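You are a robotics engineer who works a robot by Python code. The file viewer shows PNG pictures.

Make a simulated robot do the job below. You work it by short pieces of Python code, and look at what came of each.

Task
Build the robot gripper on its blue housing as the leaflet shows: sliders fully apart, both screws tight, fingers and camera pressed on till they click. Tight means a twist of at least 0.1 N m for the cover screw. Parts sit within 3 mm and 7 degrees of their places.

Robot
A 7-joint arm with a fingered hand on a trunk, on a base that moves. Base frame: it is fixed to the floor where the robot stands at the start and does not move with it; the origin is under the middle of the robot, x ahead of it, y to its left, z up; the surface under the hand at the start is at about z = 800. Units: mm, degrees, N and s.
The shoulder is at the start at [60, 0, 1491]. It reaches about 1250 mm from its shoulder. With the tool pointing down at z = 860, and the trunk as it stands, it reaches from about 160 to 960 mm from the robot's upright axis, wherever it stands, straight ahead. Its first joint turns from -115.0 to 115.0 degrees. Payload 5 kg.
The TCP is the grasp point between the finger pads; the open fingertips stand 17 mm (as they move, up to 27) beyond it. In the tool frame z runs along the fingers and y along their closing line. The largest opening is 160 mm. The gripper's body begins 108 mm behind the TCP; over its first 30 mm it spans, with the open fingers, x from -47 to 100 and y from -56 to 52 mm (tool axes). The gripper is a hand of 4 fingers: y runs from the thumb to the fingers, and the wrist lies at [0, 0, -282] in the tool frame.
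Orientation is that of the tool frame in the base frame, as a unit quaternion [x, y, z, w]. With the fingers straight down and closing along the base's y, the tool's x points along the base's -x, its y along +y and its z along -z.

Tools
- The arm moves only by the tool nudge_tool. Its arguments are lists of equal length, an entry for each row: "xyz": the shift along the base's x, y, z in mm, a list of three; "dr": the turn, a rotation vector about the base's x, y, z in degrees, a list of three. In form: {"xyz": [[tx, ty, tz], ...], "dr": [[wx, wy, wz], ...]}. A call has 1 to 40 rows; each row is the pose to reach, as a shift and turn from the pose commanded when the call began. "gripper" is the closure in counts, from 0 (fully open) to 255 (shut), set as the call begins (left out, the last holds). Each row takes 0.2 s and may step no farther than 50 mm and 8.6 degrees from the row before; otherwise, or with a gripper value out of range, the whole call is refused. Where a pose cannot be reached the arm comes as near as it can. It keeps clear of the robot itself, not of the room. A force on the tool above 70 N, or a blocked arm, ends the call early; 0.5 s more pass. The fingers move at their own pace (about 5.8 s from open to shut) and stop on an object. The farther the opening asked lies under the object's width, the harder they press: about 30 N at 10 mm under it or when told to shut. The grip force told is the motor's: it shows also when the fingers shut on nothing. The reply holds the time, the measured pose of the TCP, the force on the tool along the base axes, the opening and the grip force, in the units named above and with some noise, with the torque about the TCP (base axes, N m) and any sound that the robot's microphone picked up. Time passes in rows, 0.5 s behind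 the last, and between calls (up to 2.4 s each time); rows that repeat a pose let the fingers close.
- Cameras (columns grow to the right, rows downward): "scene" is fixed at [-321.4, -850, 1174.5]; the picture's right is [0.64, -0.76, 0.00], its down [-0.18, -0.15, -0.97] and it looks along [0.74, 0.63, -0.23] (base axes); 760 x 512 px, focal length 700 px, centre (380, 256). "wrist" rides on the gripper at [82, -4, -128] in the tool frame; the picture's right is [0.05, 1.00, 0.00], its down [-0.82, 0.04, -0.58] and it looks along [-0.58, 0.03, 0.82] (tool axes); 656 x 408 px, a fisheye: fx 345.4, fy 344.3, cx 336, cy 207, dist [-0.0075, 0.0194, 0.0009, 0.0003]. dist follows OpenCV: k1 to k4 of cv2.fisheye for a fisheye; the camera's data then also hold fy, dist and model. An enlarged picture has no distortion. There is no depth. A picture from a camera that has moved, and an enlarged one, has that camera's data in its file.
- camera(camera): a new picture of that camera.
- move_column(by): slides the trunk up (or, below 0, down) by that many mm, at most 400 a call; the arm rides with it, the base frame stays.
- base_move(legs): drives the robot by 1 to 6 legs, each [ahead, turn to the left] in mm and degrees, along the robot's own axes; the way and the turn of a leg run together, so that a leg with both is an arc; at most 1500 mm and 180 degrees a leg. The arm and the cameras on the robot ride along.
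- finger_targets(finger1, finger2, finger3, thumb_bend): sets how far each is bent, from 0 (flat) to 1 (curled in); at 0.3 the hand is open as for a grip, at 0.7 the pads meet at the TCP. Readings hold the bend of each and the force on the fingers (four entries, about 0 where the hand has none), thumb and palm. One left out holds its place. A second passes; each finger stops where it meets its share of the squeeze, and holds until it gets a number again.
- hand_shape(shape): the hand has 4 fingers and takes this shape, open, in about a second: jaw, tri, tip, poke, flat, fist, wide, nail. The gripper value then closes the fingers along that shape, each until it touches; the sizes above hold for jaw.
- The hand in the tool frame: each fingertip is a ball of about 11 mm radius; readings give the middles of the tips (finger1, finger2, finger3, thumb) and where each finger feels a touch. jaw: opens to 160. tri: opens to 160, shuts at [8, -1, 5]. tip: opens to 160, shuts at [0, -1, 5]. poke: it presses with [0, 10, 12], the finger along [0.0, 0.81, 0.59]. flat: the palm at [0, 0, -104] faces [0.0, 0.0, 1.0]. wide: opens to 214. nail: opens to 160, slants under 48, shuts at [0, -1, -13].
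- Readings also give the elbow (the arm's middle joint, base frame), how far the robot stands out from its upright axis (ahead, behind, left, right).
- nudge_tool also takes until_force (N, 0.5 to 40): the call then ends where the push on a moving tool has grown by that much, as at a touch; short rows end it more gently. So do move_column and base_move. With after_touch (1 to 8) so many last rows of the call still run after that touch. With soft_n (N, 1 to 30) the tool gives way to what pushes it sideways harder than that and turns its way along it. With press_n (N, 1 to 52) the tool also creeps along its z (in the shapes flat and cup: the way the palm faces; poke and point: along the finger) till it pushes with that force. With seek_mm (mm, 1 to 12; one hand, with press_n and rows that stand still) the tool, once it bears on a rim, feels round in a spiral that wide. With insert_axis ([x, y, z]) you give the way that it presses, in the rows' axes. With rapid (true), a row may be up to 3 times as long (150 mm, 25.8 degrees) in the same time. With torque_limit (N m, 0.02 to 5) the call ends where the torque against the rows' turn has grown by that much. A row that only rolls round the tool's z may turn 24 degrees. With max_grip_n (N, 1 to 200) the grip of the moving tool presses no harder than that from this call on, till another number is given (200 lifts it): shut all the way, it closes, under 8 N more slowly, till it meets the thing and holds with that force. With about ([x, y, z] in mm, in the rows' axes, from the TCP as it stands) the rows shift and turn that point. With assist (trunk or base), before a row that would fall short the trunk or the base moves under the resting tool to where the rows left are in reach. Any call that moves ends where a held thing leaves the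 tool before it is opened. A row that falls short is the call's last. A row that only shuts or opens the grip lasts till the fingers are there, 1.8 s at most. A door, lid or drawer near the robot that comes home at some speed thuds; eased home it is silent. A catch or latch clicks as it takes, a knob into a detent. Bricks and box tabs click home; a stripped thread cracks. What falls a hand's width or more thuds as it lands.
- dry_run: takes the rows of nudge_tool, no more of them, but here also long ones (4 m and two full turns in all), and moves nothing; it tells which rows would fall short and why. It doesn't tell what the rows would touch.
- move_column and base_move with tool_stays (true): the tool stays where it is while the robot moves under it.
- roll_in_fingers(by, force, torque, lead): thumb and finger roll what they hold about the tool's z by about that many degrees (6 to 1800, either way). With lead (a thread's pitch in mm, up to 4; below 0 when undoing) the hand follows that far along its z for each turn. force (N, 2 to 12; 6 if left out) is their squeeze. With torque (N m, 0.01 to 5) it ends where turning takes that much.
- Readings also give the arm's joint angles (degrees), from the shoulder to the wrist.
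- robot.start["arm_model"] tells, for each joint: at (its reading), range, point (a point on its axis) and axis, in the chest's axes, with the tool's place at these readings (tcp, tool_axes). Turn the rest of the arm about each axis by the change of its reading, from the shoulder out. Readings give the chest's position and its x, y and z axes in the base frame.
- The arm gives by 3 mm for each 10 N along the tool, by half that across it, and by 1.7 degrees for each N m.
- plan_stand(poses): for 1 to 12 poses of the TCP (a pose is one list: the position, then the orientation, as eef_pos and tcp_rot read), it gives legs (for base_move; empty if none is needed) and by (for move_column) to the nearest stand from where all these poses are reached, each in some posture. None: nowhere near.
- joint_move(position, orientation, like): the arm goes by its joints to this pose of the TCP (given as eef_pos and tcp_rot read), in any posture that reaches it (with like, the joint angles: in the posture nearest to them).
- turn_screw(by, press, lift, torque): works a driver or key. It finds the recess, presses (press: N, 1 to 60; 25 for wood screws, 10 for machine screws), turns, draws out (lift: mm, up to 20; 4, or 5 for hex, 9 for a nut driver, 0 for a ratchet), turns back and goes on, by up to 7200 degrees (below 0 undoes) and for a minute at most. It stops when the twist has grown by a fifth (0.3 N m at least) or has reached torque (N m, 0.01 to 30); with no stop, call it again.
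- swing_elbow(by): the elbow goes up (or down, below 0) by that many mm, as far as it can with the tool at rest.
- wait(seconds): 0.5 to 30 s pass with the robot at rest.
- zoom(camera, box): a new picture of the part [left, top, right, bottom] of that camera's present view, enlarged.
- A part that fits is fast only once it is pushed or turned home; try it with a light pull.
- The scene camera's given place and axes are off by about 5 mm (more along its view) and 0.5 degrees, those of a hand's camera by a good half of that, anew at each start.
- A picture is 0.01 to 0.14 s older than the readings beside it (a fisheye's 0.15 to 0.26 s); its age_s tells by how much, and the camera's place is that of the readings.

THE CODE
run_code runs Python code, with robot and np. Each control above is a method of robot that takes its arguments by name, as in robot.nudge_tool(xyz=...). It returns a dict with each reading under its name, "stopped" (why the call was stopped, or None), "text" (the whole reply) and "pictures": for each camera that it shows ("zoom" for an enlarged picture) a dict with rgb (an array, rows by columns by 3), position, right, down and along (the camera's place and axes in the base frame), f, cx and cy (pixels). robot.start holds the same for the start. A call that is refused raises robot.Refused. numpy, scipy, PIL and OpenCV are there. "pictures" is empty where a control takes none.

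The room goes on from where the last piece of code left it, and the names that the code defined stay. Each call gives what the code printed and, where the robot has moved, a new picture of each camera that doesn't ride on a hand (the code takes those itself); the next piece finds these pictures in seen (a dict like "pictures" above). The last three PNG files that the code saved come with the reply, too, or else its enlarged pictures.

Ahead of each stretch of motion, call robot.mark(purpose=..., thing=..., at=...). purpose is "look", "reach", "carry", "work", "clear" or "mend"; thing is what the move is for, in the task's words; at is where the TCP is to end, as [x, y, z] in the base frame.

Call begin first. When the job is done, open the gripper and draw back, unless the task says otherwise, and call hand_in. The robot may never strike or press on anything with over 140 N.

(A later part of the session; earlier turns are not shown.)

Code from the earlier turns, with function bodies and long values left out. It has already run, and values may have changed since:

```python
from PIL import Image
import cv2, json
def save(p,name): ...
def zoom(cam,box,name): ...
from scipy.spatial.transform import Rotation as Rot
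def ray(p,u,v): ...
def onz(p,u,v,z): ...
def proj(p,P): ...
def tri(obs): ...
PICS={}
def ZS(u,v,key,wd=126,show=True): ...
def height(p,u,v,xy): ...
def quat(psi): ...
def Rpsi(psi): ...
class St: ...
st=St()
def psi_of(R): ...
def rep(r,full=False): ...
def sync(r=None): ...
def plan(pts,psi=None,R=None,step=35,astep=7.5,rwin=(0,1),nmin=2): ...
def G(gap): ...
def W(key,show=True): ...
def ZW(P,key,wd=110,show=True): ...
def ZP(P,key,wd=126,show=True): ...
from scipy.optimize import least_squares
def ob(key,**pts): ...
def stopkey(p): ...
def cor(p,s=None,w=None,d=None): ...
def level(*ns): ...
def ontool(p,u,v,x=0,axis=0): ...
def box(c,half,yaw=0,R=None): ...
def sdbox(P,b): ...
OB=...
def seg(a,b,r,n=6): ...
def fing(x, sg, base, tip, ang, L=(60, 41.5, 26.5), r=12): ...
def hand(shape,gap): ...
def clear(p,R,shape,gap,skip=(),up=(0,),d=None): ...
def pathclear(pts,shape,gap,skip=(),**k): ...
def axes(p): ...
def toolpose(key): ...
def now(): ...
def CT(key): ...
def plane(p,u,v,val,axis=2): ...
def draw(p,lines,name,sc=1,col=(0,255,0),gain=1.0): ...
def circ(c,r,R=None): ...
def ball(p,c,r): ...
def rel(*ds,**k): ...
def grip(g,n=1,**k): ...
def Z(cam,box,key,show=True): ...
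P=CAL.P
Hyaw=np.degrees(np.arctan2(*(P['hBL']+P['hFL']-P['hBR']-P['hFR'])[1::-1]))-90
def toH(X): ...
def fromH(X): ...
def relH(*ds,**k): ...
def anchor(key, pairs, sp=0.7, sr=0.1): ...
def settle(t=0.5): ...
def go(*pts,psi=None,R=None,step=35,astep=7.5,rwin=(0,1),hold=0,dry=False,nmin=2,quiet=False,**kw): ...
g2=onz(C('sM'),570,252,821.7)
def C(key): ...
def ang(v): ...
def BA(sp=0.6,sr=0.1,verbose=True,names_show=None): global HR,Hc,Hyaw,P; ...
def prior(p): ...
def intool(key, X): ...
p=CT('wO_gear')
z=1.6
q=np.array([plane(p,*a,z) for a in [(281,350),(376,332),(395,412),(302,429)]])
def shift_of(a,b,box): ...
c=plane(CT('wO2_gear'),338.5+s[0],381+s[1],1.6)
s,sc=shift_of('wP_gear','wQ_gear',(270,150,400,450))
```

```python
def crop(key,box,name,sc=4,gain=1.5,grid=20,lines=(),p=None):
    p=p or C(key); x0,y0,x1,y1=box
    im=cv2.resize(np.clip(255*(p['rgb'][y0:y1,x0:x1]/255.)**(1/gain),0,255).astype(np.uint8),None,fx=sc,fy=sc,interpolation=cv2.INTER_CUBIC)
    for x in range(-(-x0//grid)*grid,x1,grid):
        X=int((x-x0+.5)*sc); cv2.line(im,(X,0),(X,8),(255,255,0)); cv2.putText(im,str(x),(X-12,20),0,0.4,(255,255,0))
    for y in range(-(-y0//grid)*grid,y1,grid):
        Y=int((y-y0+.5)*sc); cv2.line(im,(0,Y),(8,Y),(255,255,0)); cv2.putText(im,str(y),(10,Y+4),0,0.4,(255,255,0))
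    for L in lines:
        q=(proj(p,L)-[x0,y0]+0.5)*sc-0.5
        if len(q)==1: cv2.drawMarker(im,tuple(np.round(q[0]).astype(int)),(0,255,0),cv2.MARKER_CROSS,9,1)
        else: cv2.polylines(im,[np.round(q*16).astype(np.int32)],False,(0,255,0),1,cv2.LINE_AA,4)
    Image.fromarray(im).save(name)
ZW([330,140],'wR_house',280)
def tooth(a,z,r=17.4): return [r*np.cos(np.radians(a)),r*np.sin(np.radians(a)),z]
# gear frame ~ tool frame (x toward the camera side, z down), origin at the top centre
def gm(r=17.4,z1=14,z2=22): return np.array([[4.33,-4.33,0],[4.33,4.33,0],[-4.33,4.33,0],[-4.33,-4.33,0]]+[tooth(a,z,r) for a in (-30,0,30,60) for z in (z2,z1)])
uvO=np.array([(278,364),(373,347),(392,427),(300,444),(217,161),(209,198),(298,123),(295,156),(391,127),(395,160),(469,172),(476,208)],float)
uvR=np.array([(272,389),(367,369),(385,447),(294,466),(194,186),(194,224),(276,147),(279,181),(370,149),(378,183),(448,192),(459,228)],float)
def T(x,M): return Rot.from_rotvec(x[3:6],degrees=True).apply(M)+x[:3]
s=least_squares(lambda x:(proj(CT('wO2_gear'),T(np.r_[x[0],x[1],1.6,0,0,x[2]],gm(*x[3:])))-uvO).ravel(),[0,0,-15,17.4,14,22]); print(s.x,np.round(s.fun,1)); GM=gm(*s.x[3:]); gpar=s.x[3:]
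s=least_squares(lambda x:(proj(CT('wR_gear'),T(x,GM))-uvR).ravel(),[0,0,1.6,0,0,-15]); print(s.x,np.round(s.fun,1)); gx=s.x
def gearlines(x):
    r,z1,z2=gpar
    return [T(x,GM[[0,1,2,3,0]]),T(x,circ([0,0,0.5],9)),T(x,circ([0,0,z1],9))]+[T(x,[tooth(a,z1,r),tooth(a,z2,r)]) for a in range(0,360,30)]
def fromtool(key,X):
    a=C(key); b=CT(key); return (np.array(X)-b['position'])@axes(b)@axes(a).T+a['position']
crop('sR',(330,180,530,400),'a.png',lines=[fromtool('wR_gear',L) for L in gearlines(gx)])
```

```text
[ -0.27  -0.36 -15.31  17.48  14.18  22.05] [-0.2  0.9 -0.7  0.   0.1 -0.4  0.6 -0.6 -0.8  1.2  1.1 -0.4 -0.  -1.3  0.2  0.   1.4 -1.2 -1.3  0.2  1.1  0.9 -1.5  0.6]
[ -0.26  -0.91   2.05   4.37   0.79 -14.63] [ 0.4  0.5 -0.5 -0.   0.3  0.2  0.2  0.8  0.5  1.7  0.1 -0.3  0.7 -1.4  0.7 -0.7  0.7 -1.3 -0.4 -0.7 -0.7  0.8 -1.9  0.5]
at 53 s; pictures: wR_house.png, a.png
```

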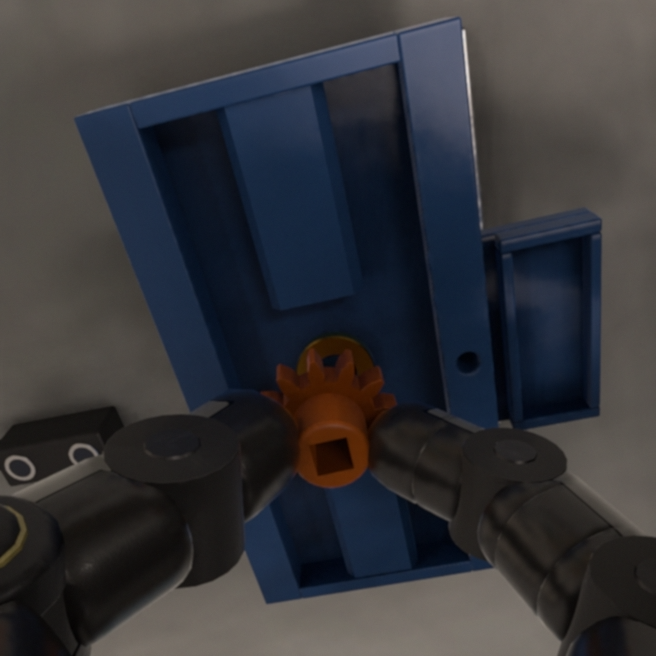

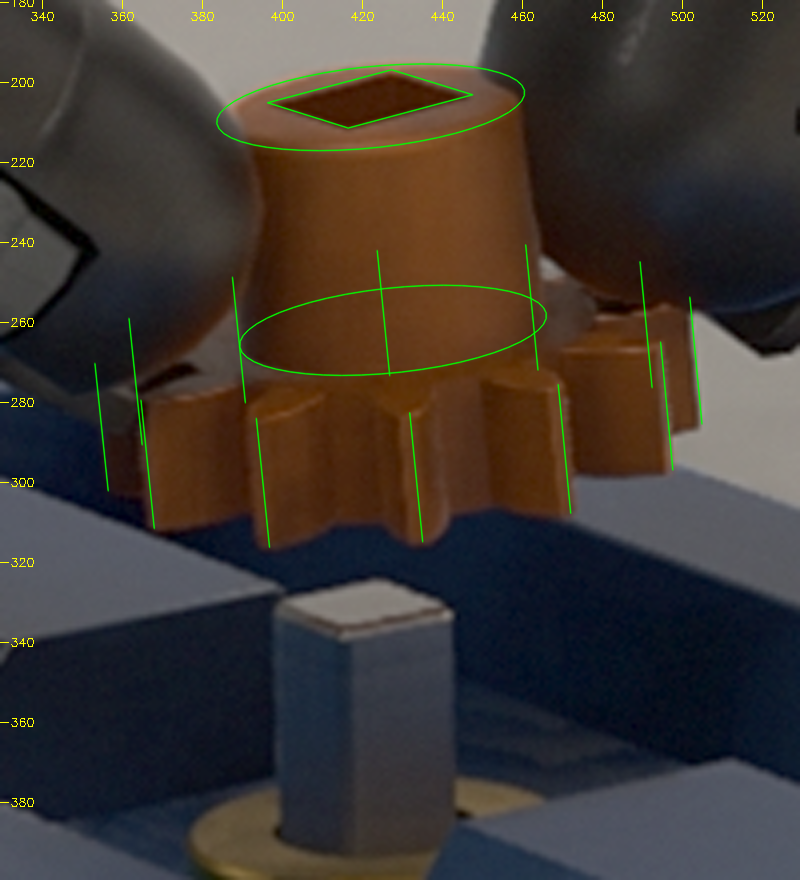

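```python
HP={n:toH(P[n]) for n in ['shaft','holeF','holeB','hBL','hBR','hFL','hFR']}
anchor('wR_house',[('wR_house',(75,119),HP['hBR']),('wR_house',(460,19),HP['hFR']),('wR_house',(266,603),HP['hBL']),('wR_house',(468,363),HP['holeF'])])
def objpose(key,x):
    o=fromtool(key,T(x,[[0,0,0],[1,0,0],[0,1,0],[0,0,1]])); return o[0],Rot.from_matrix((o[1:]-o[0]).T)
def retarget(cur_p,cur_R,want_p,want_R):
    dR=want_R*cur_R.inv(); return np.array(want_p)+dR.apply(st.p-cur_p),dR*st.R,dR.as_rotvec(degrees=True)
gp,gR=objpose('wR_gear',gx); bot=gp+gR.apply([0,0,22]); print(toH(gp),toH(bot))
SH=np.array([0.05,0.2,4.7])
tp,tR,rv=retarget(bot,gR,fromH(SH+[0,0,2.5]),Rpsi(Hyaw+90)); print(tp-st.p,rv)
r=go(tp,R=tR,step=4,astep=2)
settle(); ZW([330,170],'wS_gear',130); ZP(fromH([0,0,15]),'sS',show=False); ZW([330,140],'wS_house',280)
print(shift_of('wR_gear','wS_gear',(260,350,400,480)),shift_of('wR_gear','wS_gear',(270,195,400,290)))
```

```text
anchor [-0.32 -0.26 -0.48  0.    0.01 -0.03] res [ 0.6 -0.4 -0.4  0.3 -0.5  0.4  0.4 -0.5]
[ 1.13 -0.17 35.13] [ 2.64 -0.61 13.18]
[-0.82  0.44 -5.85] [1.74 3.71 0.35]
t 53.8 pos [316.0, -130.2, 921.8] cmd [ 315.95 -129.05  921.24] psi -293.4 zax [-0.064, 0.028, -0.998] F [0.3, -0.9, 0.8] T [0.01, 0.05, -0.01] gap 14.4 grip 9.9 ff [0.1, 8.1, 0.1, 0.1, 9.5, 0.0] stop None {'touch': [None, [1.1, 14.1, 15.1], None, [0.0, -12.5, 8.0]], "joints allow a turn about the tool's z of": [150.0, -170.0]}
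t 54.3 pos [315.9, -130.3, 921.9] cmd [ 315.95 -129.05  921.24] psi -293.5 zax [-0.065, 0.027, -0.998] F [-0.1, 0.2, 0.1] T [0.01, -0.01, -0.04] gap 14.4 grip 10.1 ff [0.0, 8.1, 0.0, 0.0, 9.5, 0.0] stop None {'mean force': [-0.56, -0.1, 0.29], 'touch': [None, [1.0, 14.2, 15.8], None, [1.3, -11.3, 8.3]]}
(array([0, 0]), 0.9976068735122681) (array([0, 0]), 0.9264131188392639)
at 54 s; pictures: scene, wS_gear.png, wS_house.png
```

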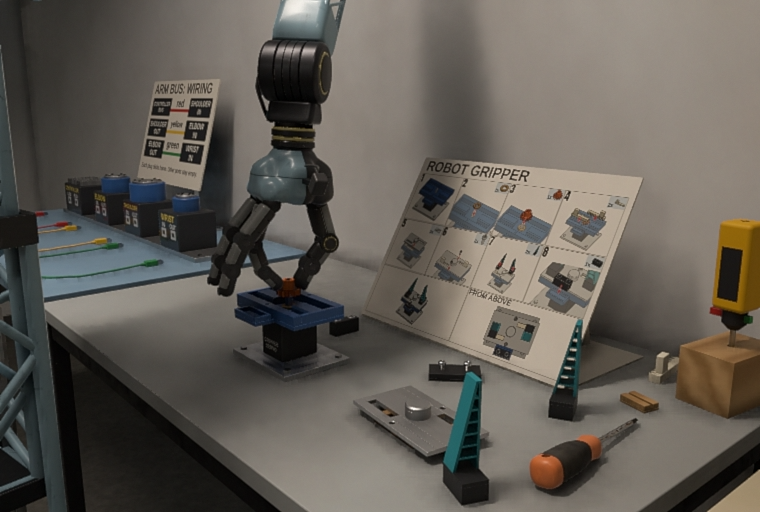

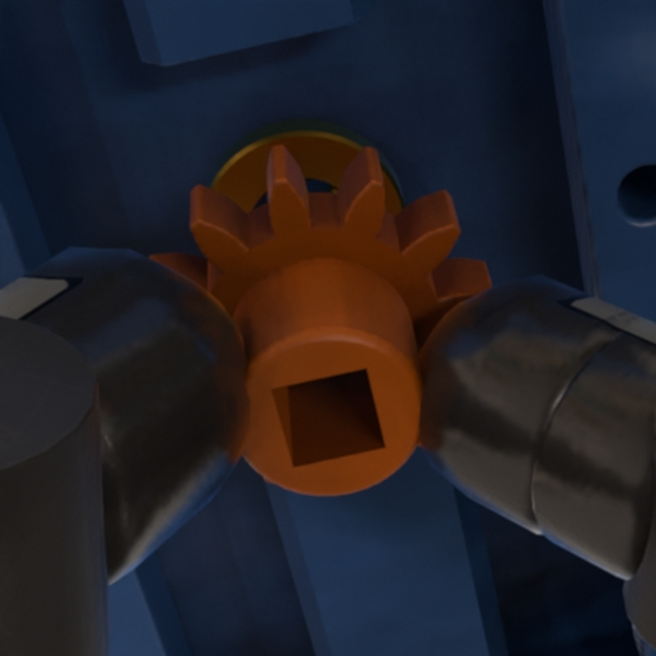

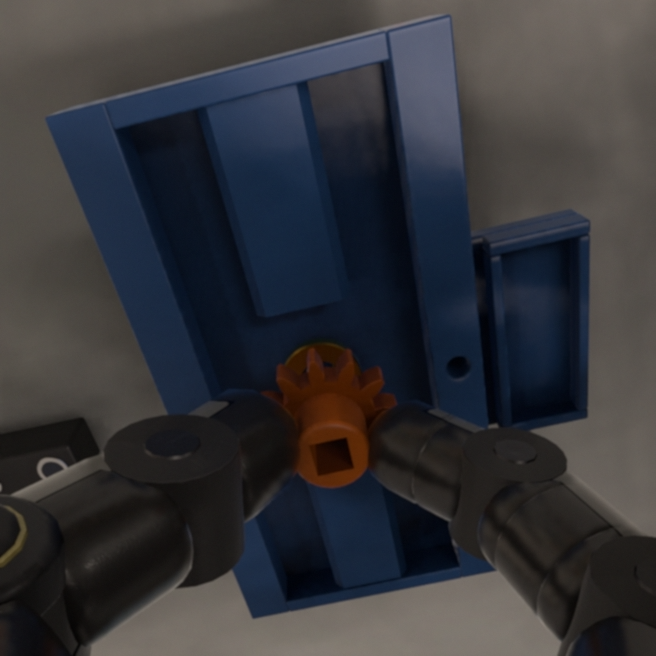

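```python
anchor('wS_house',[('wS_house',(46,118),HP['hBR']),('wS_house',(451,16),HP['hFR']),('wS_house',(252,618),HP['hBL']),('wS_house',(458.5,369),HP['holeF']),('wS_gear',(646,196),HP['holeF'])])
gp,gR=objpose('wS_gear',gx); bot=gp+gR.apply([0,0,22]); print(toH(gp),toH(bot),(Rpsi(Hyaw+90)*gR.inv()).as_rotvec(degrees=True))
sq=lambda z,h=4:fromH(SH*[1,1,0]+np.array([[h,h,z],[-h,h,z],[-h,-h,z],[h,-h,z],[h,h,z]]))
crop('sS',(330,200,530,400),'a.png',lines=[fromtool('wS_gear',L) for L in gearlines(gx)]+[sq(4.7)],sc=5)
```

```text
anchor [ 0.19  0.36 -1.08  0.02 -0.04  0.02] res [ 0.1  0.  -0.8  1.4 -1.2  0.6 -0.4 -0.7  0.9 -0.7]
[-0.18  0.68 28.98] [-0.04  0.54  6.98] [ 0.43  0.31 -0.25]
at 54 s; pictures: a.png
```

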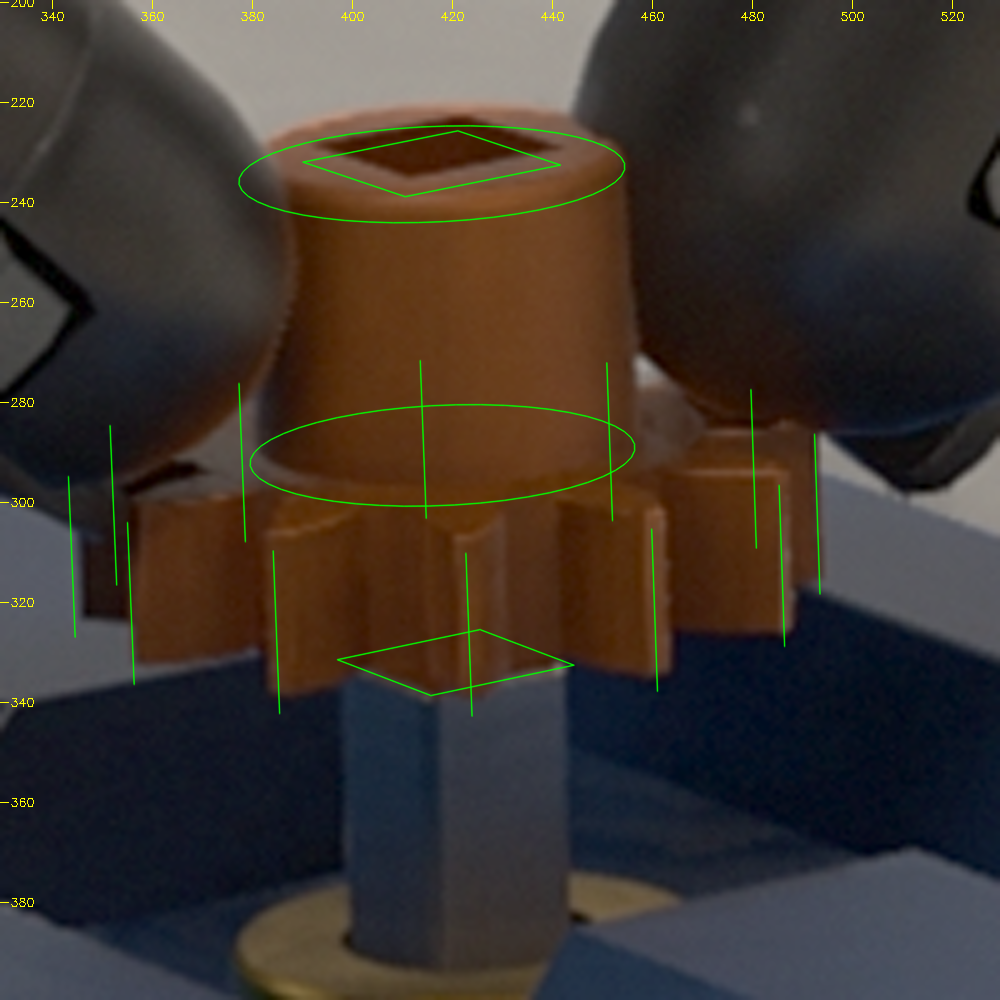

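```python
z0=st.p[2]
r=relH([0.1,0.15,-2],[0.1,0.15,-18.5],step=1.6,until_force=3); print(z0-st.p[2])
settle(); ZW([330,170],'a',130); ZP(fromH([0,0,15]),'b')
```

```text
t 57.8 pos [316.8, -129.3, 904.1] cmd [ 316.07 -128.92  904.08] psi -293.5 zax [-0.064, 0.025, -0.998] F [-0.2, -0.7, -0.3] T [0.02, 0.0, -0.01] gap 14.5 grip 10.4 ff [0.1, 9.3, 0.1, 0.0, 10.2, 0.0] stop stopped in row 15: the force on the tool changed by as much as was asked; the commanded pose now lies on the row's line, as far along as the tool got {'touch': [None, [1.4, 14.5, 17.4], None, [1.2, -11.8, 8.1]], "joints allow a turn about the tool's z of": [150.0, -160.0], 'stopped in row 15': "the force on the tool changed by as much as was asked; the commanded pose now lies on the row's line, as far along as the tool got"}
17.16571872354143
t 58.3 pos [316.7, -129.3, 904.1] cmd [ 316.07 -128.92  904.08] psi -293.5 zax [-0.064, 0.025, -0.998] F [-0.2, -0.1, 0.1] T [-0.01, -0.01, -0.04] gap 14.5 grip 10.2 ff [0.0, 9.3, 0.0, 0.1, 10.3, 0.0] stop None {'mean force': [-0.46, -0.03, 0.69], 'touch': [None, [2.4, 14.0, 17.1], None, [0.6, -13.4, 8.1]]}
at 58 s; pictures: scene, a.png, b.png
```

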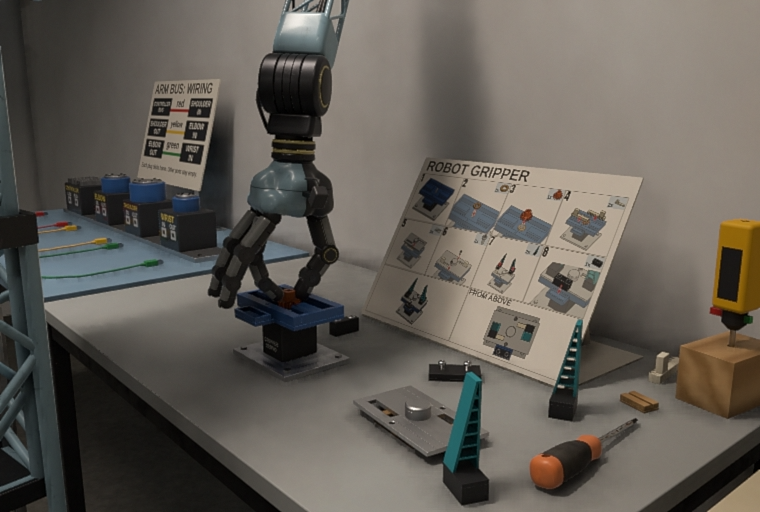

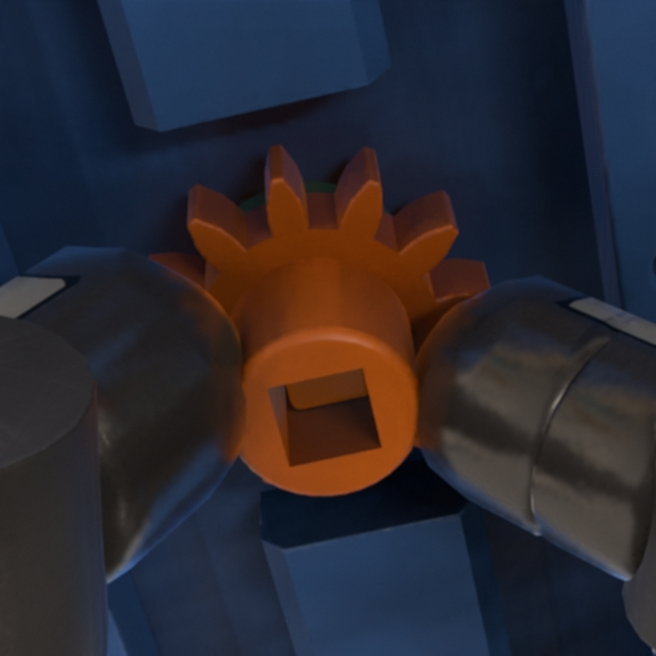

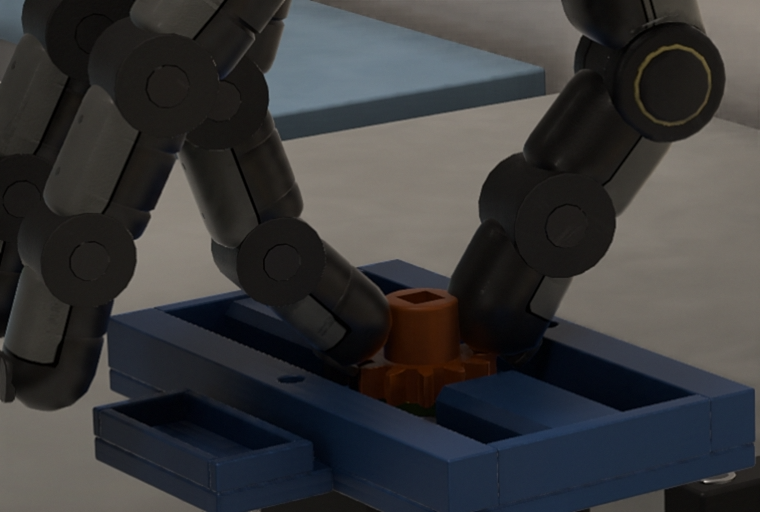

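```python
robot.mark(purpose='clear',thing='gear',at=[316,-129,945])
r=grip(G(22))
r=rel([0,0,20],[0,0,42],psi=-293.5,step=14,rwin=(0.45,1))
settle(); ZP(st.p+[0,0,60],'sT_hand',230); ZP(st.p+[0,0,230],'sT_wrist',300); ZW([330,150],'wT_house',260); print(st.last['fingertips'],st.last['joint angles'],st.last['elbow'])
```

```text
t 59.5 pos [316.3, -129.2, 904.2] cmd [ 316.07 -128.92  904.08] psi -293.4 zax [-0.064, 0.028, -0.998] F [-1.6, 0.4, 1.6] T [-0.02, -0.01, 0.01] gap 21.4 grip 0.1 ff [0.0, 0.0, 0.0, 0.0, 2.0, 0.1] stop None {'mean force': [-0.56, 0.12, 0.92], 'touch': [None, None, None, [-8.3, -29.7, 12.8]], "joints allow a turn about the tool's z of": [150.0, -160.0]}
[[29.3, 94.6, 4.7], [0.6, 19.2, 7.1], [-30.1, 95.0, 4.8], [0.6, -23.0, 2.6]]
t 61.1 pos [317.5, -129.9, 946.1] cmd [ 316.07 -128.92  946.08] psi -293.5 zax [-0.003, 0.001, -1.0] F [0.1, -0.2, 0.2] T [0.01, 0.03, 0.0] gap 22.4 grip 0.0 ff [0.0, 0.0, 0.0, 0.0, 0.0, 0.0] stop None {"joints allow a turn about the tool's z of": [150.0, -160.0]}
t 61.6 pos [317.5, -129.9, 946.0] cmd [ 316.07 -128.92  946.08] psi -293.5 zax [-0.003, 0.001, -1.0] F [-0.4, -0.2, 0.4] T [0.02, 0.02, 0.05] gap 22.4 grip 0.2 ff [0.0, 0.0, 0.1, 0.1, 0.0, 0.1] stop None {'mean force': [-0.3, -0.52, 0.07]}
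[[29.8, 124.6, -14.6], [-0.3, 20.6, 6.2], [-29.8, 124.6, -15.3], [-0.2, -24.0, 4.5]] [-3.2, 72.4, -23.9, 142.7, 142.5, 39.7, 49.5] [546.9, 9.5, 1604.5]
at 62 s; pictures: scene, sT_hand.png, sT_wrist.png, wT_house.png
```

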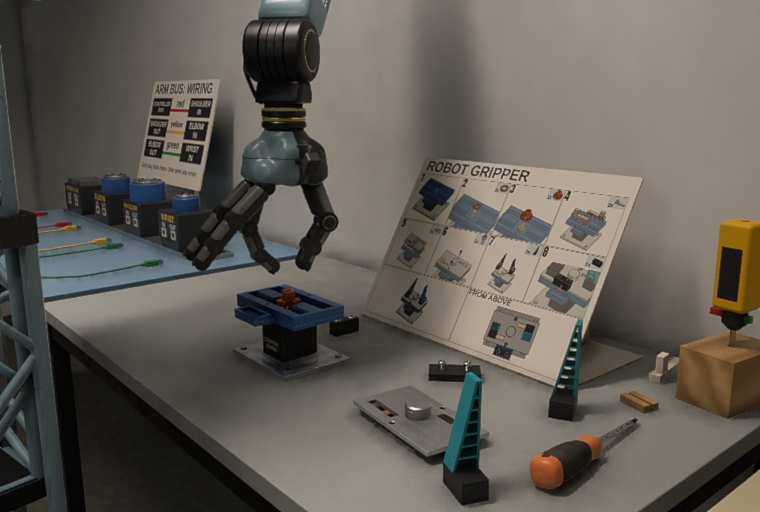

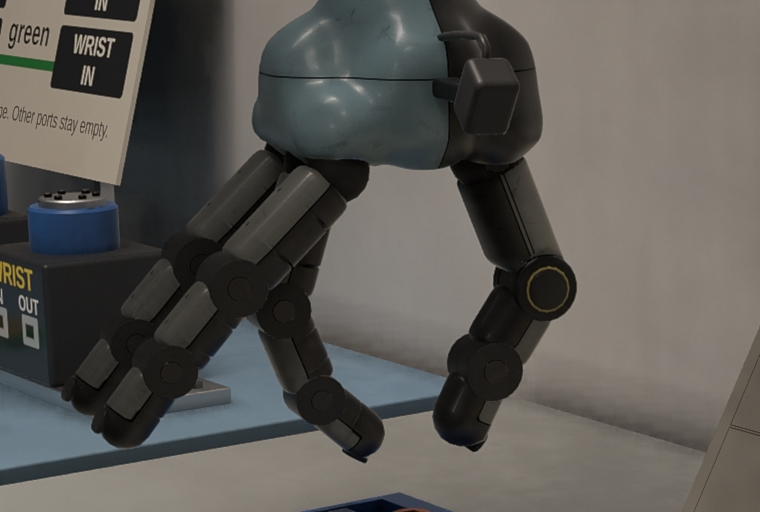

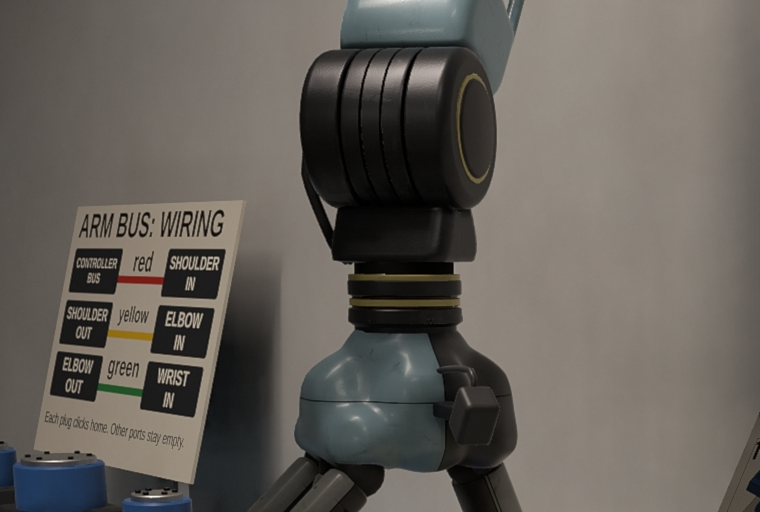

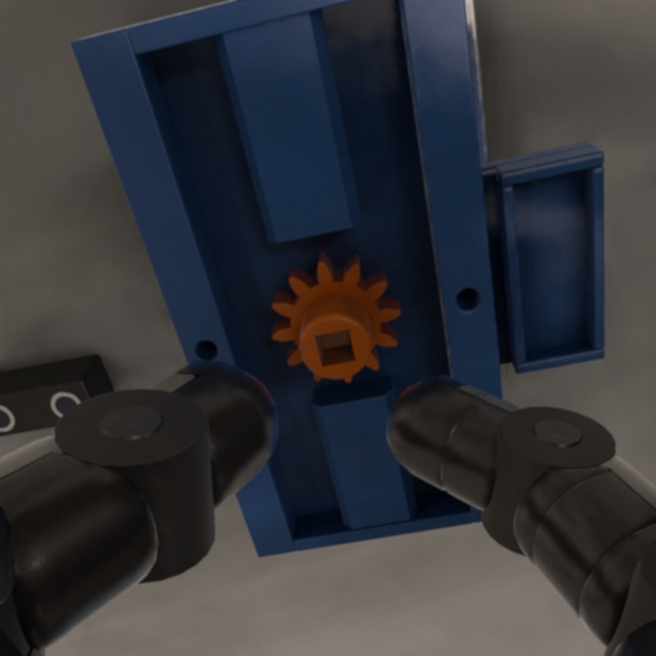

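```python
ZW(fromH([0,0,0]),'wT_gear',100)
ob('wT_house',hBR=(73,44),hBL=(258,556),holeB=(206.5,350),holeF=(468,300))
p=C('sT_hand')
for n,q in dict(th_tip=(463,417,0),th_dip=(497,371,12),th_pip=(547,289,14),th_nail=(476,450,0),f_tip=(358,431,0),f_nail=(366,461,0),f_dip=(321,400,11),f_pip=(284,311,12)).items(): print(n,ontool(p,*q))
p=C('sT_wrist')
for n,q in dict(a=(294,432),b=(517,437),c=(348,310),d=(462,310),e=(333,255),f=(476,255),g=(301,125),h=(496,125),i=(400,48),j=(400,207),k=(310,370)).items(): print(n,ontool(p,*q))
# rack 1
p=C('wC_rack1'); s=C('s_washer')
print('tooth tip',tri([(p,503,449),(s,375,151)]),'post',tri([(p,457,447),(s,421,49)]),tri([(p,460,406),(s,461,57)]),tri([(p,369,389),(s,496,35)]),'far end',tri([(p,150,353),(s,539,58)]))
zb=810.8
print([onz(p,*q,zb) for q in [(145,308),(150,353),(517,384),(515,428)]],[onz(p,*q,zb) for q in [(170,382),(204,389),(238,396),(272,403),(306,410),(339,416),(503,449)]])
p=C('wA_rack2'); print([onz(p,*q,zb) for q in [(347,114),(293,123),(265,149),(318,541)]],[onz(p,*q,832) for q in [(338,468),(388,460),(398,554),(350,562)]])
p=C('w0_rack2'); print([onz(p,*q,zb) for q in [(543,294),(513,254),(483,236)]],[onz(p,*q,832) for q in [(233,411),(287,376),(318,412),(264,447)]])
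p=C('wC_rack1'); print('table back edge',onz(p,53,290,800),onz(p,65,650,800)); p=C('wA_tips'); print(onz(p,656,10,800),onz(p,480,270,800)); print(onz(C('w0'),350,124,800))
```

```text
th_tip [  0.   -25.14   3.85]
th_dip [ 12.   -36.61 -17.64]
th_pip [ 14.   -59.25 -51.67]
th_nail [  0.   -30.74  19.09]
f_tip [ 0.   21.78  5.17]
f_nail [ 0.   18.71 18.56]
f_dip [ 11.    40.49 -12.31]
f_pip [ 12.    54.83 -50.95]
a [   0.     61.71 -128.54]
b [   0.    -63.75 -120.39]
c [   0.     30.28 -190.93]
d [   0.    -32.98 -190.1 ]
e [   0.     37.25 -219.05]
f [   0.    -41.62 -219.04]
g [   0.     51.41 -283.41]
h [   0.    -54.38 -286.59]
i [   0.     -2.18 -323.14]
j [   0.      0.25 -243.62]
k [   0.     51.84 -160.42]
tooth tip (array([ 571.64, -554.58,  812.07]), [0.03, 0.03]) post (array([ 576.53, -560.77,  836.1 ]), [0.07, 0.07]) (array([ 575.57, -569.9 ,  836.71]), [0.14, 0.14]) (array([ 595.63, -570.33,  836.31]), [0.24, 0.24]) far end (array([ 654.42, -562.69,  811.94]), [0.3, 0.3])
[array([ 654.57, -572.03,  810.8 ]), array([ 654.93, -562.06,  810.8 ]), array([ 568.73, -570.14,  810.8 ]), array([ 569.06, -559.74,  810.8 ])] [array([ 651.18, -556.13,  810.8 ]), array([ 643.31, -555.9 ,  810.8 ]), array([ 635.38, -555.66,  810.8 ]), array([ 627.41, -555.42,  810.8 ]), array([ 619.39, -555.19,  810.8 ]), array([ 611.54, -555.14,  810.8 ]), array([ 571.92, -554.15,  810.8 ])]
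[array([677.19,  21.88, 810.8 ]), array([668.25,  17.27, 810.8 ]), array([664.89,  11.23, 810.8 ]), array([701.23, -59.24, 810.8 ])] [array([695.48, -35.42, 832.  ]), array([704.02, -30.94, 832.  ]), array([712.85, -48.42, 832.  ]), array([704.51, -52.93, 832.  ])]
[array([676.9 ,  21.29, 810.8 ]), array([668.42,  16.59, 810.8 ]), array([664.88,  10.35, 810.8 ])] [array([704.6 , -54.16, 832.  ]), array([695.9 , -37.09, 832.  ]), array([703.76, -32.62, 832.  ]), array([712.65, -49.84, 832.  ])]
table back edge [ 680.97 -569.54  800.  ] [ 696.07 -473.41  800.  ]
[777.28  25.53 800.  ] [ 752.13 -126.05  800.  ]
[822.56 326.29 800.  ]
at 62 s; pictures: wT_gear.png
```

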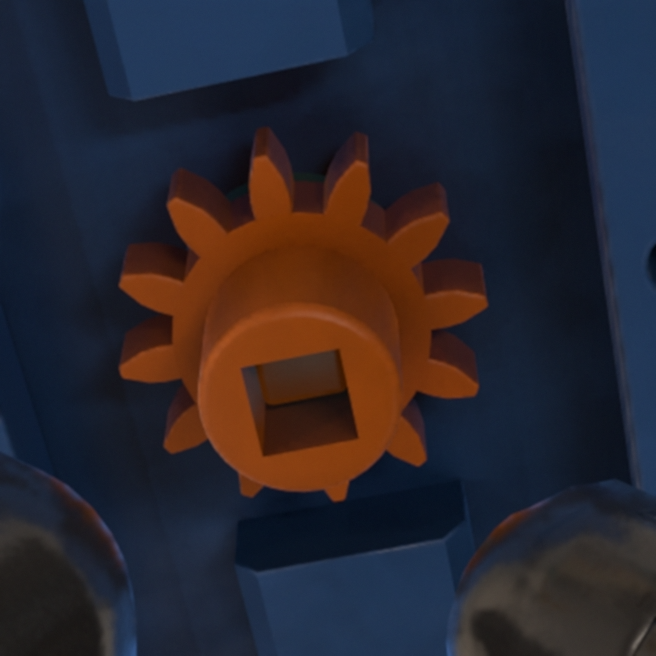

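```python
from functools import lru_cache
@lru_cache(None)
def hand(shape,gap):
    s=[]
    if shape=='nail': s+=fing(0,-1,(34,-108),(gap/2+13,-14),75,(60,42,25),13)+fing(0,1,(38,-108),(gap/2+11,-12),70)
    else:
        af=np.interp(gap,[0,22,160],[53,47,0]); at=np.interp(gap,[0,22,160],[34,28,-15])
        s+=fing(0,-1,(34,-108),(gap/2+13,4),at,(60,42,25),13)+fing(0,1,(38,-108),(gap/2+11,6),af)
    for x in (30,-30):
        act=shape=='jaw' or (shape=='tri' and x==30)
        s+=fing(x,1,(38,-108),(gap/2+11,6),af) if act else fing(x,1,(38,-108),(125,-14),-44)+fing(x,1,(38,-108),(95,5),-5)
    for x in np.linspace(-35,35,5):
        for y in np.linspace(-42,42,5):
            for z in (-118,-135,-152): s.append([x*(0.85 if z<-150 else 1),y*(0.85 if z<-150 else 1),z,15])
    s+=seg([45,-4,-135],[88,-4,-137],17)
    for z in range(-180,-300,-15): s.append([0,0,z,33 if z>-212 else 42 if z>-260 else 58])
    return np.array(s)
OB['wall']=box([681+15+5,-570,1200],[5,1200,600],-9); OB['f2']=box([420,-514,870],[12,8,42],17)
OB['block']=box([578.5,-648,835],[51,35,35],-16); OB['driver']=box([578.6,-647.6,972],[21.5,21.5,55],-16)
OB['prop']=box([585,-300,930],[35,130,130],-10)
OB.pop('rack1',None)
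def mind(P,rr,skip=()):
    return min((float((sdbox(P,b)-rr).min()),k) for k,b in OB.items() if k not in skip)
def scan(c,psis,gap,shapes=('tip','jaw'),ths=(-30,-15,0,15,30),phs=(-15,0,15),skip=(),top=12):
    out=[]
    dirs=[np.array([0,0,1.])]+[np.array([np.cos(a)*np.sin(e),np.sin(a)*np.sin(e),np.cos(e)]) for e in np.radians([15,30,45]) for a in np.radians(range(0,360,30))]
    for sh in shapes:
        H=hand(sh,gap)
        for ps in psis:
            for th in ths:
                for ph in phs:
                    R=Rpsi(ps)*Rot.from_euler('xy',[ph,th],degrees=True); p=np.array(c)-R.apply([0,-1,5]); Q=R.apply(H[:,:3])+p
                    m=mind(Q,H[:,3],skip); tb=(Q[:,2]-H[:,3]).min()-800
                    if m[0]<0 or tb<3: continue
                    b=max(((mind(np.vstack([Q+d*h for h in range(0,260,15)]),np.tile(H[:,3],18),skip),tuple(np.round(d,2))) for d in dirs),key=lambda t:t[0][0]+t[1][2]*0.5)
                    out.append((round(b[0][0]),b[0][1],sh,ps,th,ph,round(m[0]),m[1],round(tb),[float(v) for v in b[1]]))
    for o in sorted(out,reverse=True)[:top]: print(o)
    return out
o=scan([585.8,-565.6,829],(-361.4,-271.4,-181.4,-91.4),28,skip=('housing','cover','f1','sdriver','sdshaft'),top=25)
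```

```text
(-16, 'leaflet', 'jaw', -91.4, 0, 0, 2, 'leaflet', 16, [-0.71, 0.0, 0.71])
at 62 s; pictures: none, as the robot has not moved
```

```python
sk=('housing','cover','f1')
out=[]
for sh in ('tip','jaw'):
  for base,gap in ((-361.4,16),(-271.4,26),(-181.4,16),(-91.4,26)):
    H=hand(sh,gap)
    for dy in (-9,0,9):
      for th in range(-70,71,10):
        for ph in range(-15,16,5):
            R=Rpsi(base+dy)*Rot.from_euler('XY',[ph,th],degrees=True); Q=R.apply(H[:,:3]-[0,-1,5])+[585.8,-565.6,830]
            m=mind(Q,H[:,3],sk); tb=(Q[:,2]-H[:,3]).min()-800
            if tb>3: out.append((round(m[0],1),m[1],sh,base+dy,th,ph))
for o in sorted(out,reverse=True)[:12]: print(o)
for b in (-361.4,-271.4,-181.4): print(max(o for o in out if abs(o[3]-b)<10))
print('scoop')
out=[]
for sh in ('jaw','tip'):
  for gap in (120,140,160):
    H=hand(sh,gap)
    for ps in (-280,-275,-271.4,-267,-263):
      for th in (-10,-5,0,5,10):
        R=Rpsi(ps)*Rot.from_euler('Y',th,degrees=True); p=np.array([612,-566.2,831])-R.apply([0,-gap/2-13,4])
        HH=np.vstack([H,hand(sh,20)]); Q=R.apply(HH[:,:3])+p
        Q=np.vstack([Q+[0,0,h] for h in range(0,240,15)]); rr=np.tile(HH[:,3],16)
        m=sorted((round(float((sdbox(Q,b)-rr).min())),k) for k,b in OB.items() if k not in sk)[:4]
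        out.append((m[0][0],m,sh,gap,ps,th,np.round(p).tolist()))
for o in sorted(out,reverse=True)[:8]: print(o)
```

```text
(6.5, 'leaflet', 'jaw', -100.4, 0, 5)
(5.6, 'leaflet', 'jaw', -91.4, 0, 5)
(5.0, 'leaflet', 'jaw', -100.4, 0, 0)
(3.5, 'leaflet', 'jaw', -100.4, 0, -5)
(2.3, 'wall', 'jaw', -82.4, 0, 10)
(2.0, 'leaflet', 'jaw', -91.4, 0, 0)
(1.1, 'block', 'jaw', -280.4, 0, 15)
(0.7, 'leaflet', 'jaw', -82.4, 0, 5)
(0.6, 'wall', 'jaw', -91.4, 0, 10)
(0.2, 'driver', 'tip', -262.4, 0, -10)
(0.1, 'wall', 'jaw', -100.4, 0, 10)
(-5.6, 'leaflet', 'jaw', -82.4, 0, -15)
(-6.7, 'block', 'tip', -352.4, 10, 0)
(1.1, 'block', 'jaw', -280.4, 0, 15)
(-12.5, 'block', 'jaw', -190.4, 0, -5)
scoop
(4, [(4, 'sdshaft'), (5, 'f2'), (5, 'f2low'), (6, 'driver')], 'jaw', 140, -271.4, 0, [529.0, -564.0, 835.0])
(3, [(3, 'sdshaft'), (4, 'driver'), (6, 'leaflet'), (13, 'block')], 'tip', 160, -263, 5, [520.0, -577.0, 835.0])
(3, [(3, 'sdshaft'), (4, 'driver'), (6, 'leaflet'), (13, 'block')], 'jaw', 160, -263, 5, [520.0, -577.0, 835.0])
(3, [(3, 'driver'), (4, 'leaflet'), (15, 'block'), (17, 'f2low')], 'jaw', 120, -275, 0, [539.0, -560.0, 835.0])
(2, [(2, 'leaflet'), (7, 'sdshaft'), (9, 'f2'), (9, 'f2low')], 'jaw', 160, -267, 5, [519.0, -571.0, 835.0])
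(2, [(2, 'leaflet'), (5, 'f2'), (7, 'sdshaft'), (9, 'f2low')], 'tip', 160, -267, 5, [519.0, -571.0, 835.0])
(2, [(2, 'driver'), (6, 'sdshaft'), (9, 'f2'), (12, 'f2base')], 'tip', 160, -267, 0, [519.0, -571.0, 835.0])
(2, [(2, 'driver'), (5, 'sdshaft'), (11, 'f2'), (12, 'f2low')], 'jaw', 160, -267, 0, [519.0, -571.0, 835.0])
at 62 s; pictures: none, as the robot has not moved
```

```python
SUP=[]
def support(key,tp,ps,uv,lab):
    o,d=ray(C(key),*uv); R=Rpsi(ps); o=R.inv().apply(o-np.array(tp)); d=R.inv().apply(d); n=np.array([d[1],-d[0]])/np.hypot(d[0],d[1]); h=n@o[:2]
    if h<0: n,h=-n,-h
    t=-(o[:2]@d[:2])/(d[:2]@d[:2]); print(lab,key,round(ang(n)),round(h,1),'z',round(o[2]+t*d[2]))
    if lab=='palm': SUP.append((n,h))
for key,tp,ps,L in (('s_hand',[706.9,298,1171],0,[((251,150),'palm'),((502,160),'palm'),((492,105),'box'),((206,88),'cam')]),('sA_hand',[630.7,50,1150],-75,[((265,100),'palm'),((540,110),'palm'),((544,50),'box'),((159,48),'cam')]),('sB_hand',[491,-280.5,1130],-170,[((200,75),'palm'),((538,65),'palm'),((266,25),'box'),((321,25),'box')]),('sT_hand',[317,-129.5,946],-293.5,[((252,125),'palm'),((543,120),'palm'),((521,87),'cam'),((453,100),'cam')])):
    for uv,lab in L: support(key,tp,ps,uv,lab)
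p=C('wC_washer'); print('stand',[onz(p,*q,809.8) for q in [(165,428),(335,148),(495,262),(320,530)]])
print('leaf',onz(C('wC_f2'),91,384,802),onz(C('wB_washer'),128,274,802),tri([(C('wC'),59.5,337),(C('s_drivertop'),174,68)]))
print({k:P[k] for k in ('patchTL','patchTR','cross','blkL','f2a','f2b','f2tip')})
p=C('wC_f2'); print([onz(p,*q,800) for q in [(271,240),(514,209)]],[onz(p,*q,822) for q in [(287,293),(415,277)]])
```

```text
palm s_hand 40 61.4 z -127
palm s_hand -136 54.9 z -124
box s_hand -136 50.8 z -148
cam s_hand 39 80.9 z -154
palm sA_hand -30 50.7 z -124
palm sA_hand 154 60.2 z -121
box sA_hand 155 61.7 z -144
cam sA_hand -32 92.5 z -144
palm sB_hand -118 58.6 z -122
palm sB_hand 69 61.2 z -125
box sB_hand -117 35.2 z -139
box sB_hand -116 15.7 z -139
palm sT_hand 105 60.6 z -124
palm sT_hand -68 58.5 z -125
cam sT_hand -69 49.6 z -138
cam sT_hand -70 21.5 z -133
stand [array([ 505.65, -560.2 ,  809.8 ]), array([ 490.08, -596.07,  809.8 ]), array([ 468.62, -586.84,  809.8 ]), array([ 484.07, -550.81,  809.8 ])]
leaf [ 460.67 -483.84  802.  ] [ 459.52 -486.65  802.  ] (array([ 609.11, -511.51, 1065.74]), [0.23, 0.23])
{'patchTL': array([ 561.99, -629.21,  996.45]), 'patchTR': array([ 554.81, -654.01,  996.22]), 'cross': array([ 578.66, -647.58, 1026.54]), 'blkL': array([ 538.18, -600.36,  870.01]), 'f2a': array([ 392.38, -531.01,  822.29]), 'f2b': array([ 383.76, -504.52,  821.86]), 'f2tip': array([ 421.97, -518.19,  911.7 ])}
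[array([ 433.74, -517.4 ,  800.  ]), array([ 392.11, -530.8 ,  800.  ])] [array([ 433.11, -517.48,  822.  ]), array([ 412.21, -524.2 ,  822.  ])]
at 62 s; pictures: none, as the robot has not moved
```

```python
@lru_cache(None)
def hand(shape,gap):
    s=[]; gf,gt=gap if isinstance(gap,tuple) else (gap,gap)
    af=np.interp(gf,[0,22,160],[53,47,0]); at=np.interp(gt,[0,22,160],[34,28,-15])
    if shape=='nail': s+=fing(0,-1,(34,-108),(gt/2+13,-14),75,(60,42,25),13)+fing(0,1,(38,-108),(gf/2+11,-12),70)
    else: s+=fing(0,-1,(34,-108),(gt/2+13,4),at,(60,42,25),13)+fing(0,1,(38,-108),(gf/2+11,6),af)
    for x in (30,-30):
        act=shape=='jaw' or (shape=='tri' and x==30)
        s+=fing(x,1,(38,-108),(gf/2+11,6),af) if act else fing(x,1,(38,-108),(125,-14),-44)+fing(x,1,(38,-108),(95,5),-5)
    for z,k in ((-122,1),(-136,1),(-150,0.9)):
        cs=[(30,35),(-30,35),(-22,-36),(22,-36)]
        for i in range(4): s+=seg([cs[i][0]*k,cs[i][1]*k,z],[cs[i-1][0]*k,cs[i-1][1]*k,z],20,5)
    s+=seg([45,-3,-137],[88,-3,-138],15)+[[84,-3,-148,14],[84,-3,-130,13]]+seg([-52,2,-132],[-52,2,-155],12,3)
    for z in range(-180,-300,-15): s.append([0,0,z,33 if z>-212 else 42 if z>-260 else 58])
    return np.array(s)
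OB['prop']=box([610,-300,880],[25,130,80],-10)
sk=('housing','cover','f1','sdriver','sdshaft','f2','f2low','f2base','block','driver','bar')
o=scan([703.5,-41,831],(-333,-243,-153,-63),26,skip=sk,ths=(-30,-20,-10,0,10,20,30),phs=(-8,-3,2,7),top=25)
```

```text
(27, 'wall', 'jaw', -243, 30, -3, 27, 'wall', 5, [0.0, 0.26, 0.97])
(27, 'wall', 'jaw', -243, 20, 2, 27, 'wall', 7, [0.0, 0.26, 0.97])
(26, 'leaflet', 'jaw', -243, 20, 7, 26, 'leaflet', 5, [0.0, 0.5, 0.87])
(22, 'wall', 'jaw', -243, 20, -3, 22, 'wall', 10, [0.0, 0.26, 0.97])
(21, 'wall', 'jaw', -63, -30, -8, 21, 'wall', 7, [0.0, 0.0, 1.0])
(21, 'wall', 'jaw', -243, 30, -8, 21, 'wall', 7, [0.0, 0.26, 0.97])
(21, 'wall', 'jaw', -243, 10, 2, 21, 'wall', 12, [0.0, 0.26, 0.97])
(18, 'wall', 'jaw', -63, -30, -3, 18, 'wall', 5, [0.0, 0.0, 1.0])
(17, 'wall', 'jaw', -63, -20, -8, 17, 'wall', 12, [0.0, 0.0, 1.0])
(17, 'wall', 'jaw', -243, 20, -8, 17, 'wall', 12, [0.0, 0.26, 0.97])
(16, 'wall', 'jaw', -243, 10, -3, 16, 'wall', 15, [0.0, 0.26, 0.97])
(14, 'leaflet', 'jaw', -243, 10, 7, 14, 'leaflet', 10, [0.0, 0.5, 0.87])
(12, 'wall', 'jaw', -63, -20, -3, 12, 'wall', 10, [0.0, 0.0, 1.0])
(10, 'wall', 'jaw', -63, -10, -8, 10, 'wall', 16, [0.0, 0.0, 1.0])
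(9, 'leaflet', 'tip', -333, 0, 7, 9, 'leaflet', 8, [0.0, 0.0, 1.0])
(9, 'leaflet', 'jaw', -243, 0, 2, 9, 'leaflet', 18, [0.0, 0.26, 0.97])
(9, 'leaflet', 'jaw', -333, 0, 7, 9, 'leaflet', 15, [0.0, 0.0, 1.0])
(8, 'leaflet', 'jaw', -153, 10, -8, 8, 'leaflet', 16, [0.0, 0.5, 0.87])
(7, 'wall', 'jaw', -63, -20, 2, 7, 'wall', 7, [0.0, 0.0, 1.0])
(6, 'wall', 'jaw', -243, 10, -8, 6, 'wall', 16, [0.0, 0.26, 0.97])
(6, 'leaflet', 'jaw', -153, 10, -3, 6, 'leaflet', 15, [0.0, 0.5, 0.87])
(5, 'wall', 'jaw', -63, -10, -3, 5, 'wall', 15, [0.0, 0.0, 1.0])
(5, 'leaflet', 'tip', -243, 0, 2, 5, 'leaflet', 16, [0.0, 0.71, 0.71])
(3, 'leaflet', 'tip', -243, 10, 2, 7, 'leaflet', 11, [0.0, 0.71, 0.71])
(2, 'wall', 'jaw', -63, -20, 7, 2, 'wall', 5, [0.0, 0.0, 1.0])
at 62 s; pictures: none, as the robot has not moved
```

```python
R2=Rpsi(-243)*Rot.from_euler('y',12,degrees=True); c2=np.array([703.5,-41,832.])
pg=c2-R2.apply([0,-1,5]); pre=pg-R2.apply([0,0,45])
pts=[[400,-60,965],[540,15,955],[660,10,925],pre]
print(pg,pre,pathclear(pts,'jaw',26,R=R2,psi=-243),pathclear(pts[:2],'jaw',160,R=R2,psi=-243),clear(pg,R2,'jaw',26))
go(*pts,R=R2,psi=-243,step=24,dry=True)
```

```text
[702.14 -40.53 836.89] [697.89 -32.19 880.91] [('leaflet', 25), ('wall', 25), ('housing', 38), ('prop', 85)] [('housing', 50), ('leaflet', 85), ('prop', 142), ('wall', 157)] [('wall', 20), ('leaflet', 29), ('prop', 78), ('housing', 250)]
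24 every row is in reach
fingertips at the last pose, as now bent (base frame): [[599.0, -114.0, 902.0], [680.0, -44.0, 875.0], [573.0, -61.0, 889.0], [720.0, -23.0, 877.0]]
at 62 s; pictures: scene
```

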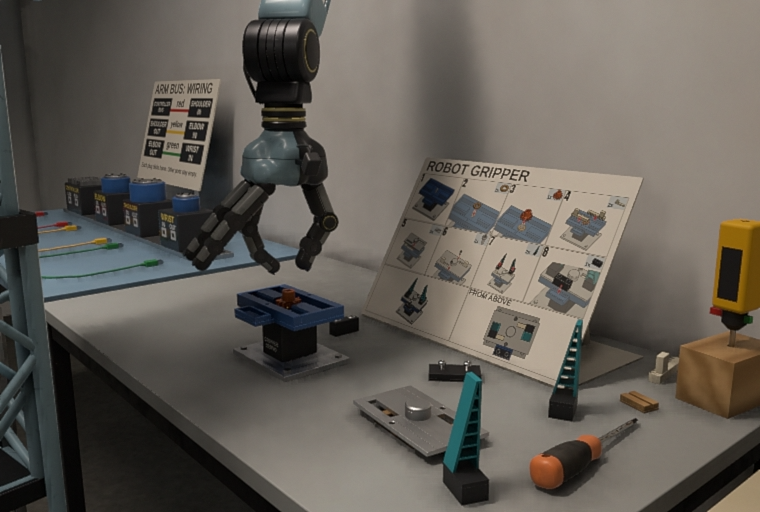

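```python
robot.mark(purpose='reach',thing='slider',at=[float(v) for v in np.round(pg)])
r=robot.hand_shape(shape='jaw'); rep(r); print(r['fingertips'],r['bend'])
Rm=Rpsi(-258)*Rot.from_euler('y',8,degrees=True)
r=go([400,-60,962],[560,15,952],R=Rm,psi=-258,step=26,gripper=G(90),max_grip_n=12); print(r['fingertips'],r['bend'])
W('wU'); ZP(st.p+[0,0,40],'sU',150)
```

```text
t 62.5 pos [317.6, -129.9, 946.0] cmd [ 316.07 -128.92  946.08] psi -293.5 zax [-0.003, 0.001, -1.0] F [-0.3, 0.1, -0.3] T [0.0, -0.02, -0.01] gap 159.6 grip 0.1 ff [0.1, 0.0, 0.0, 0.0, 0.0, 0.0] stop None {}
[[29.8, 90.9, 5.3], [-0.2, 87.9, 6.5], [-29.8, 91.4, 6.6], [0.0, -90.5, 5.2]] [0.29, 0.32, 0.29, 0.31]
t 65.7 pos [560.7, 15.4, 951.9] cmd [560.  15. 952.] psi -258.0 zax [0.031, -0.136, -0.99] F [-0.7, 0.4, -0.8] T [0.0, 0.06, -0.01] gap 90.6 grip 0.0 ff [0.0, 0.1, 0.1, 0.1, 0.0, 0.0] stop None {"joints allow a turn about the tool's z of": [150.0, -270.0]}
[[30.4, 55.0, 6.9], [-0.3, 55.1, 6.0], [-29.9, 55.2, 7.0], [0.2, -57.4, 5.1]] [0.48, 0.48, 0.48, 0.48]
at 66 s; pictures: scene, wU.png, sU.png
```

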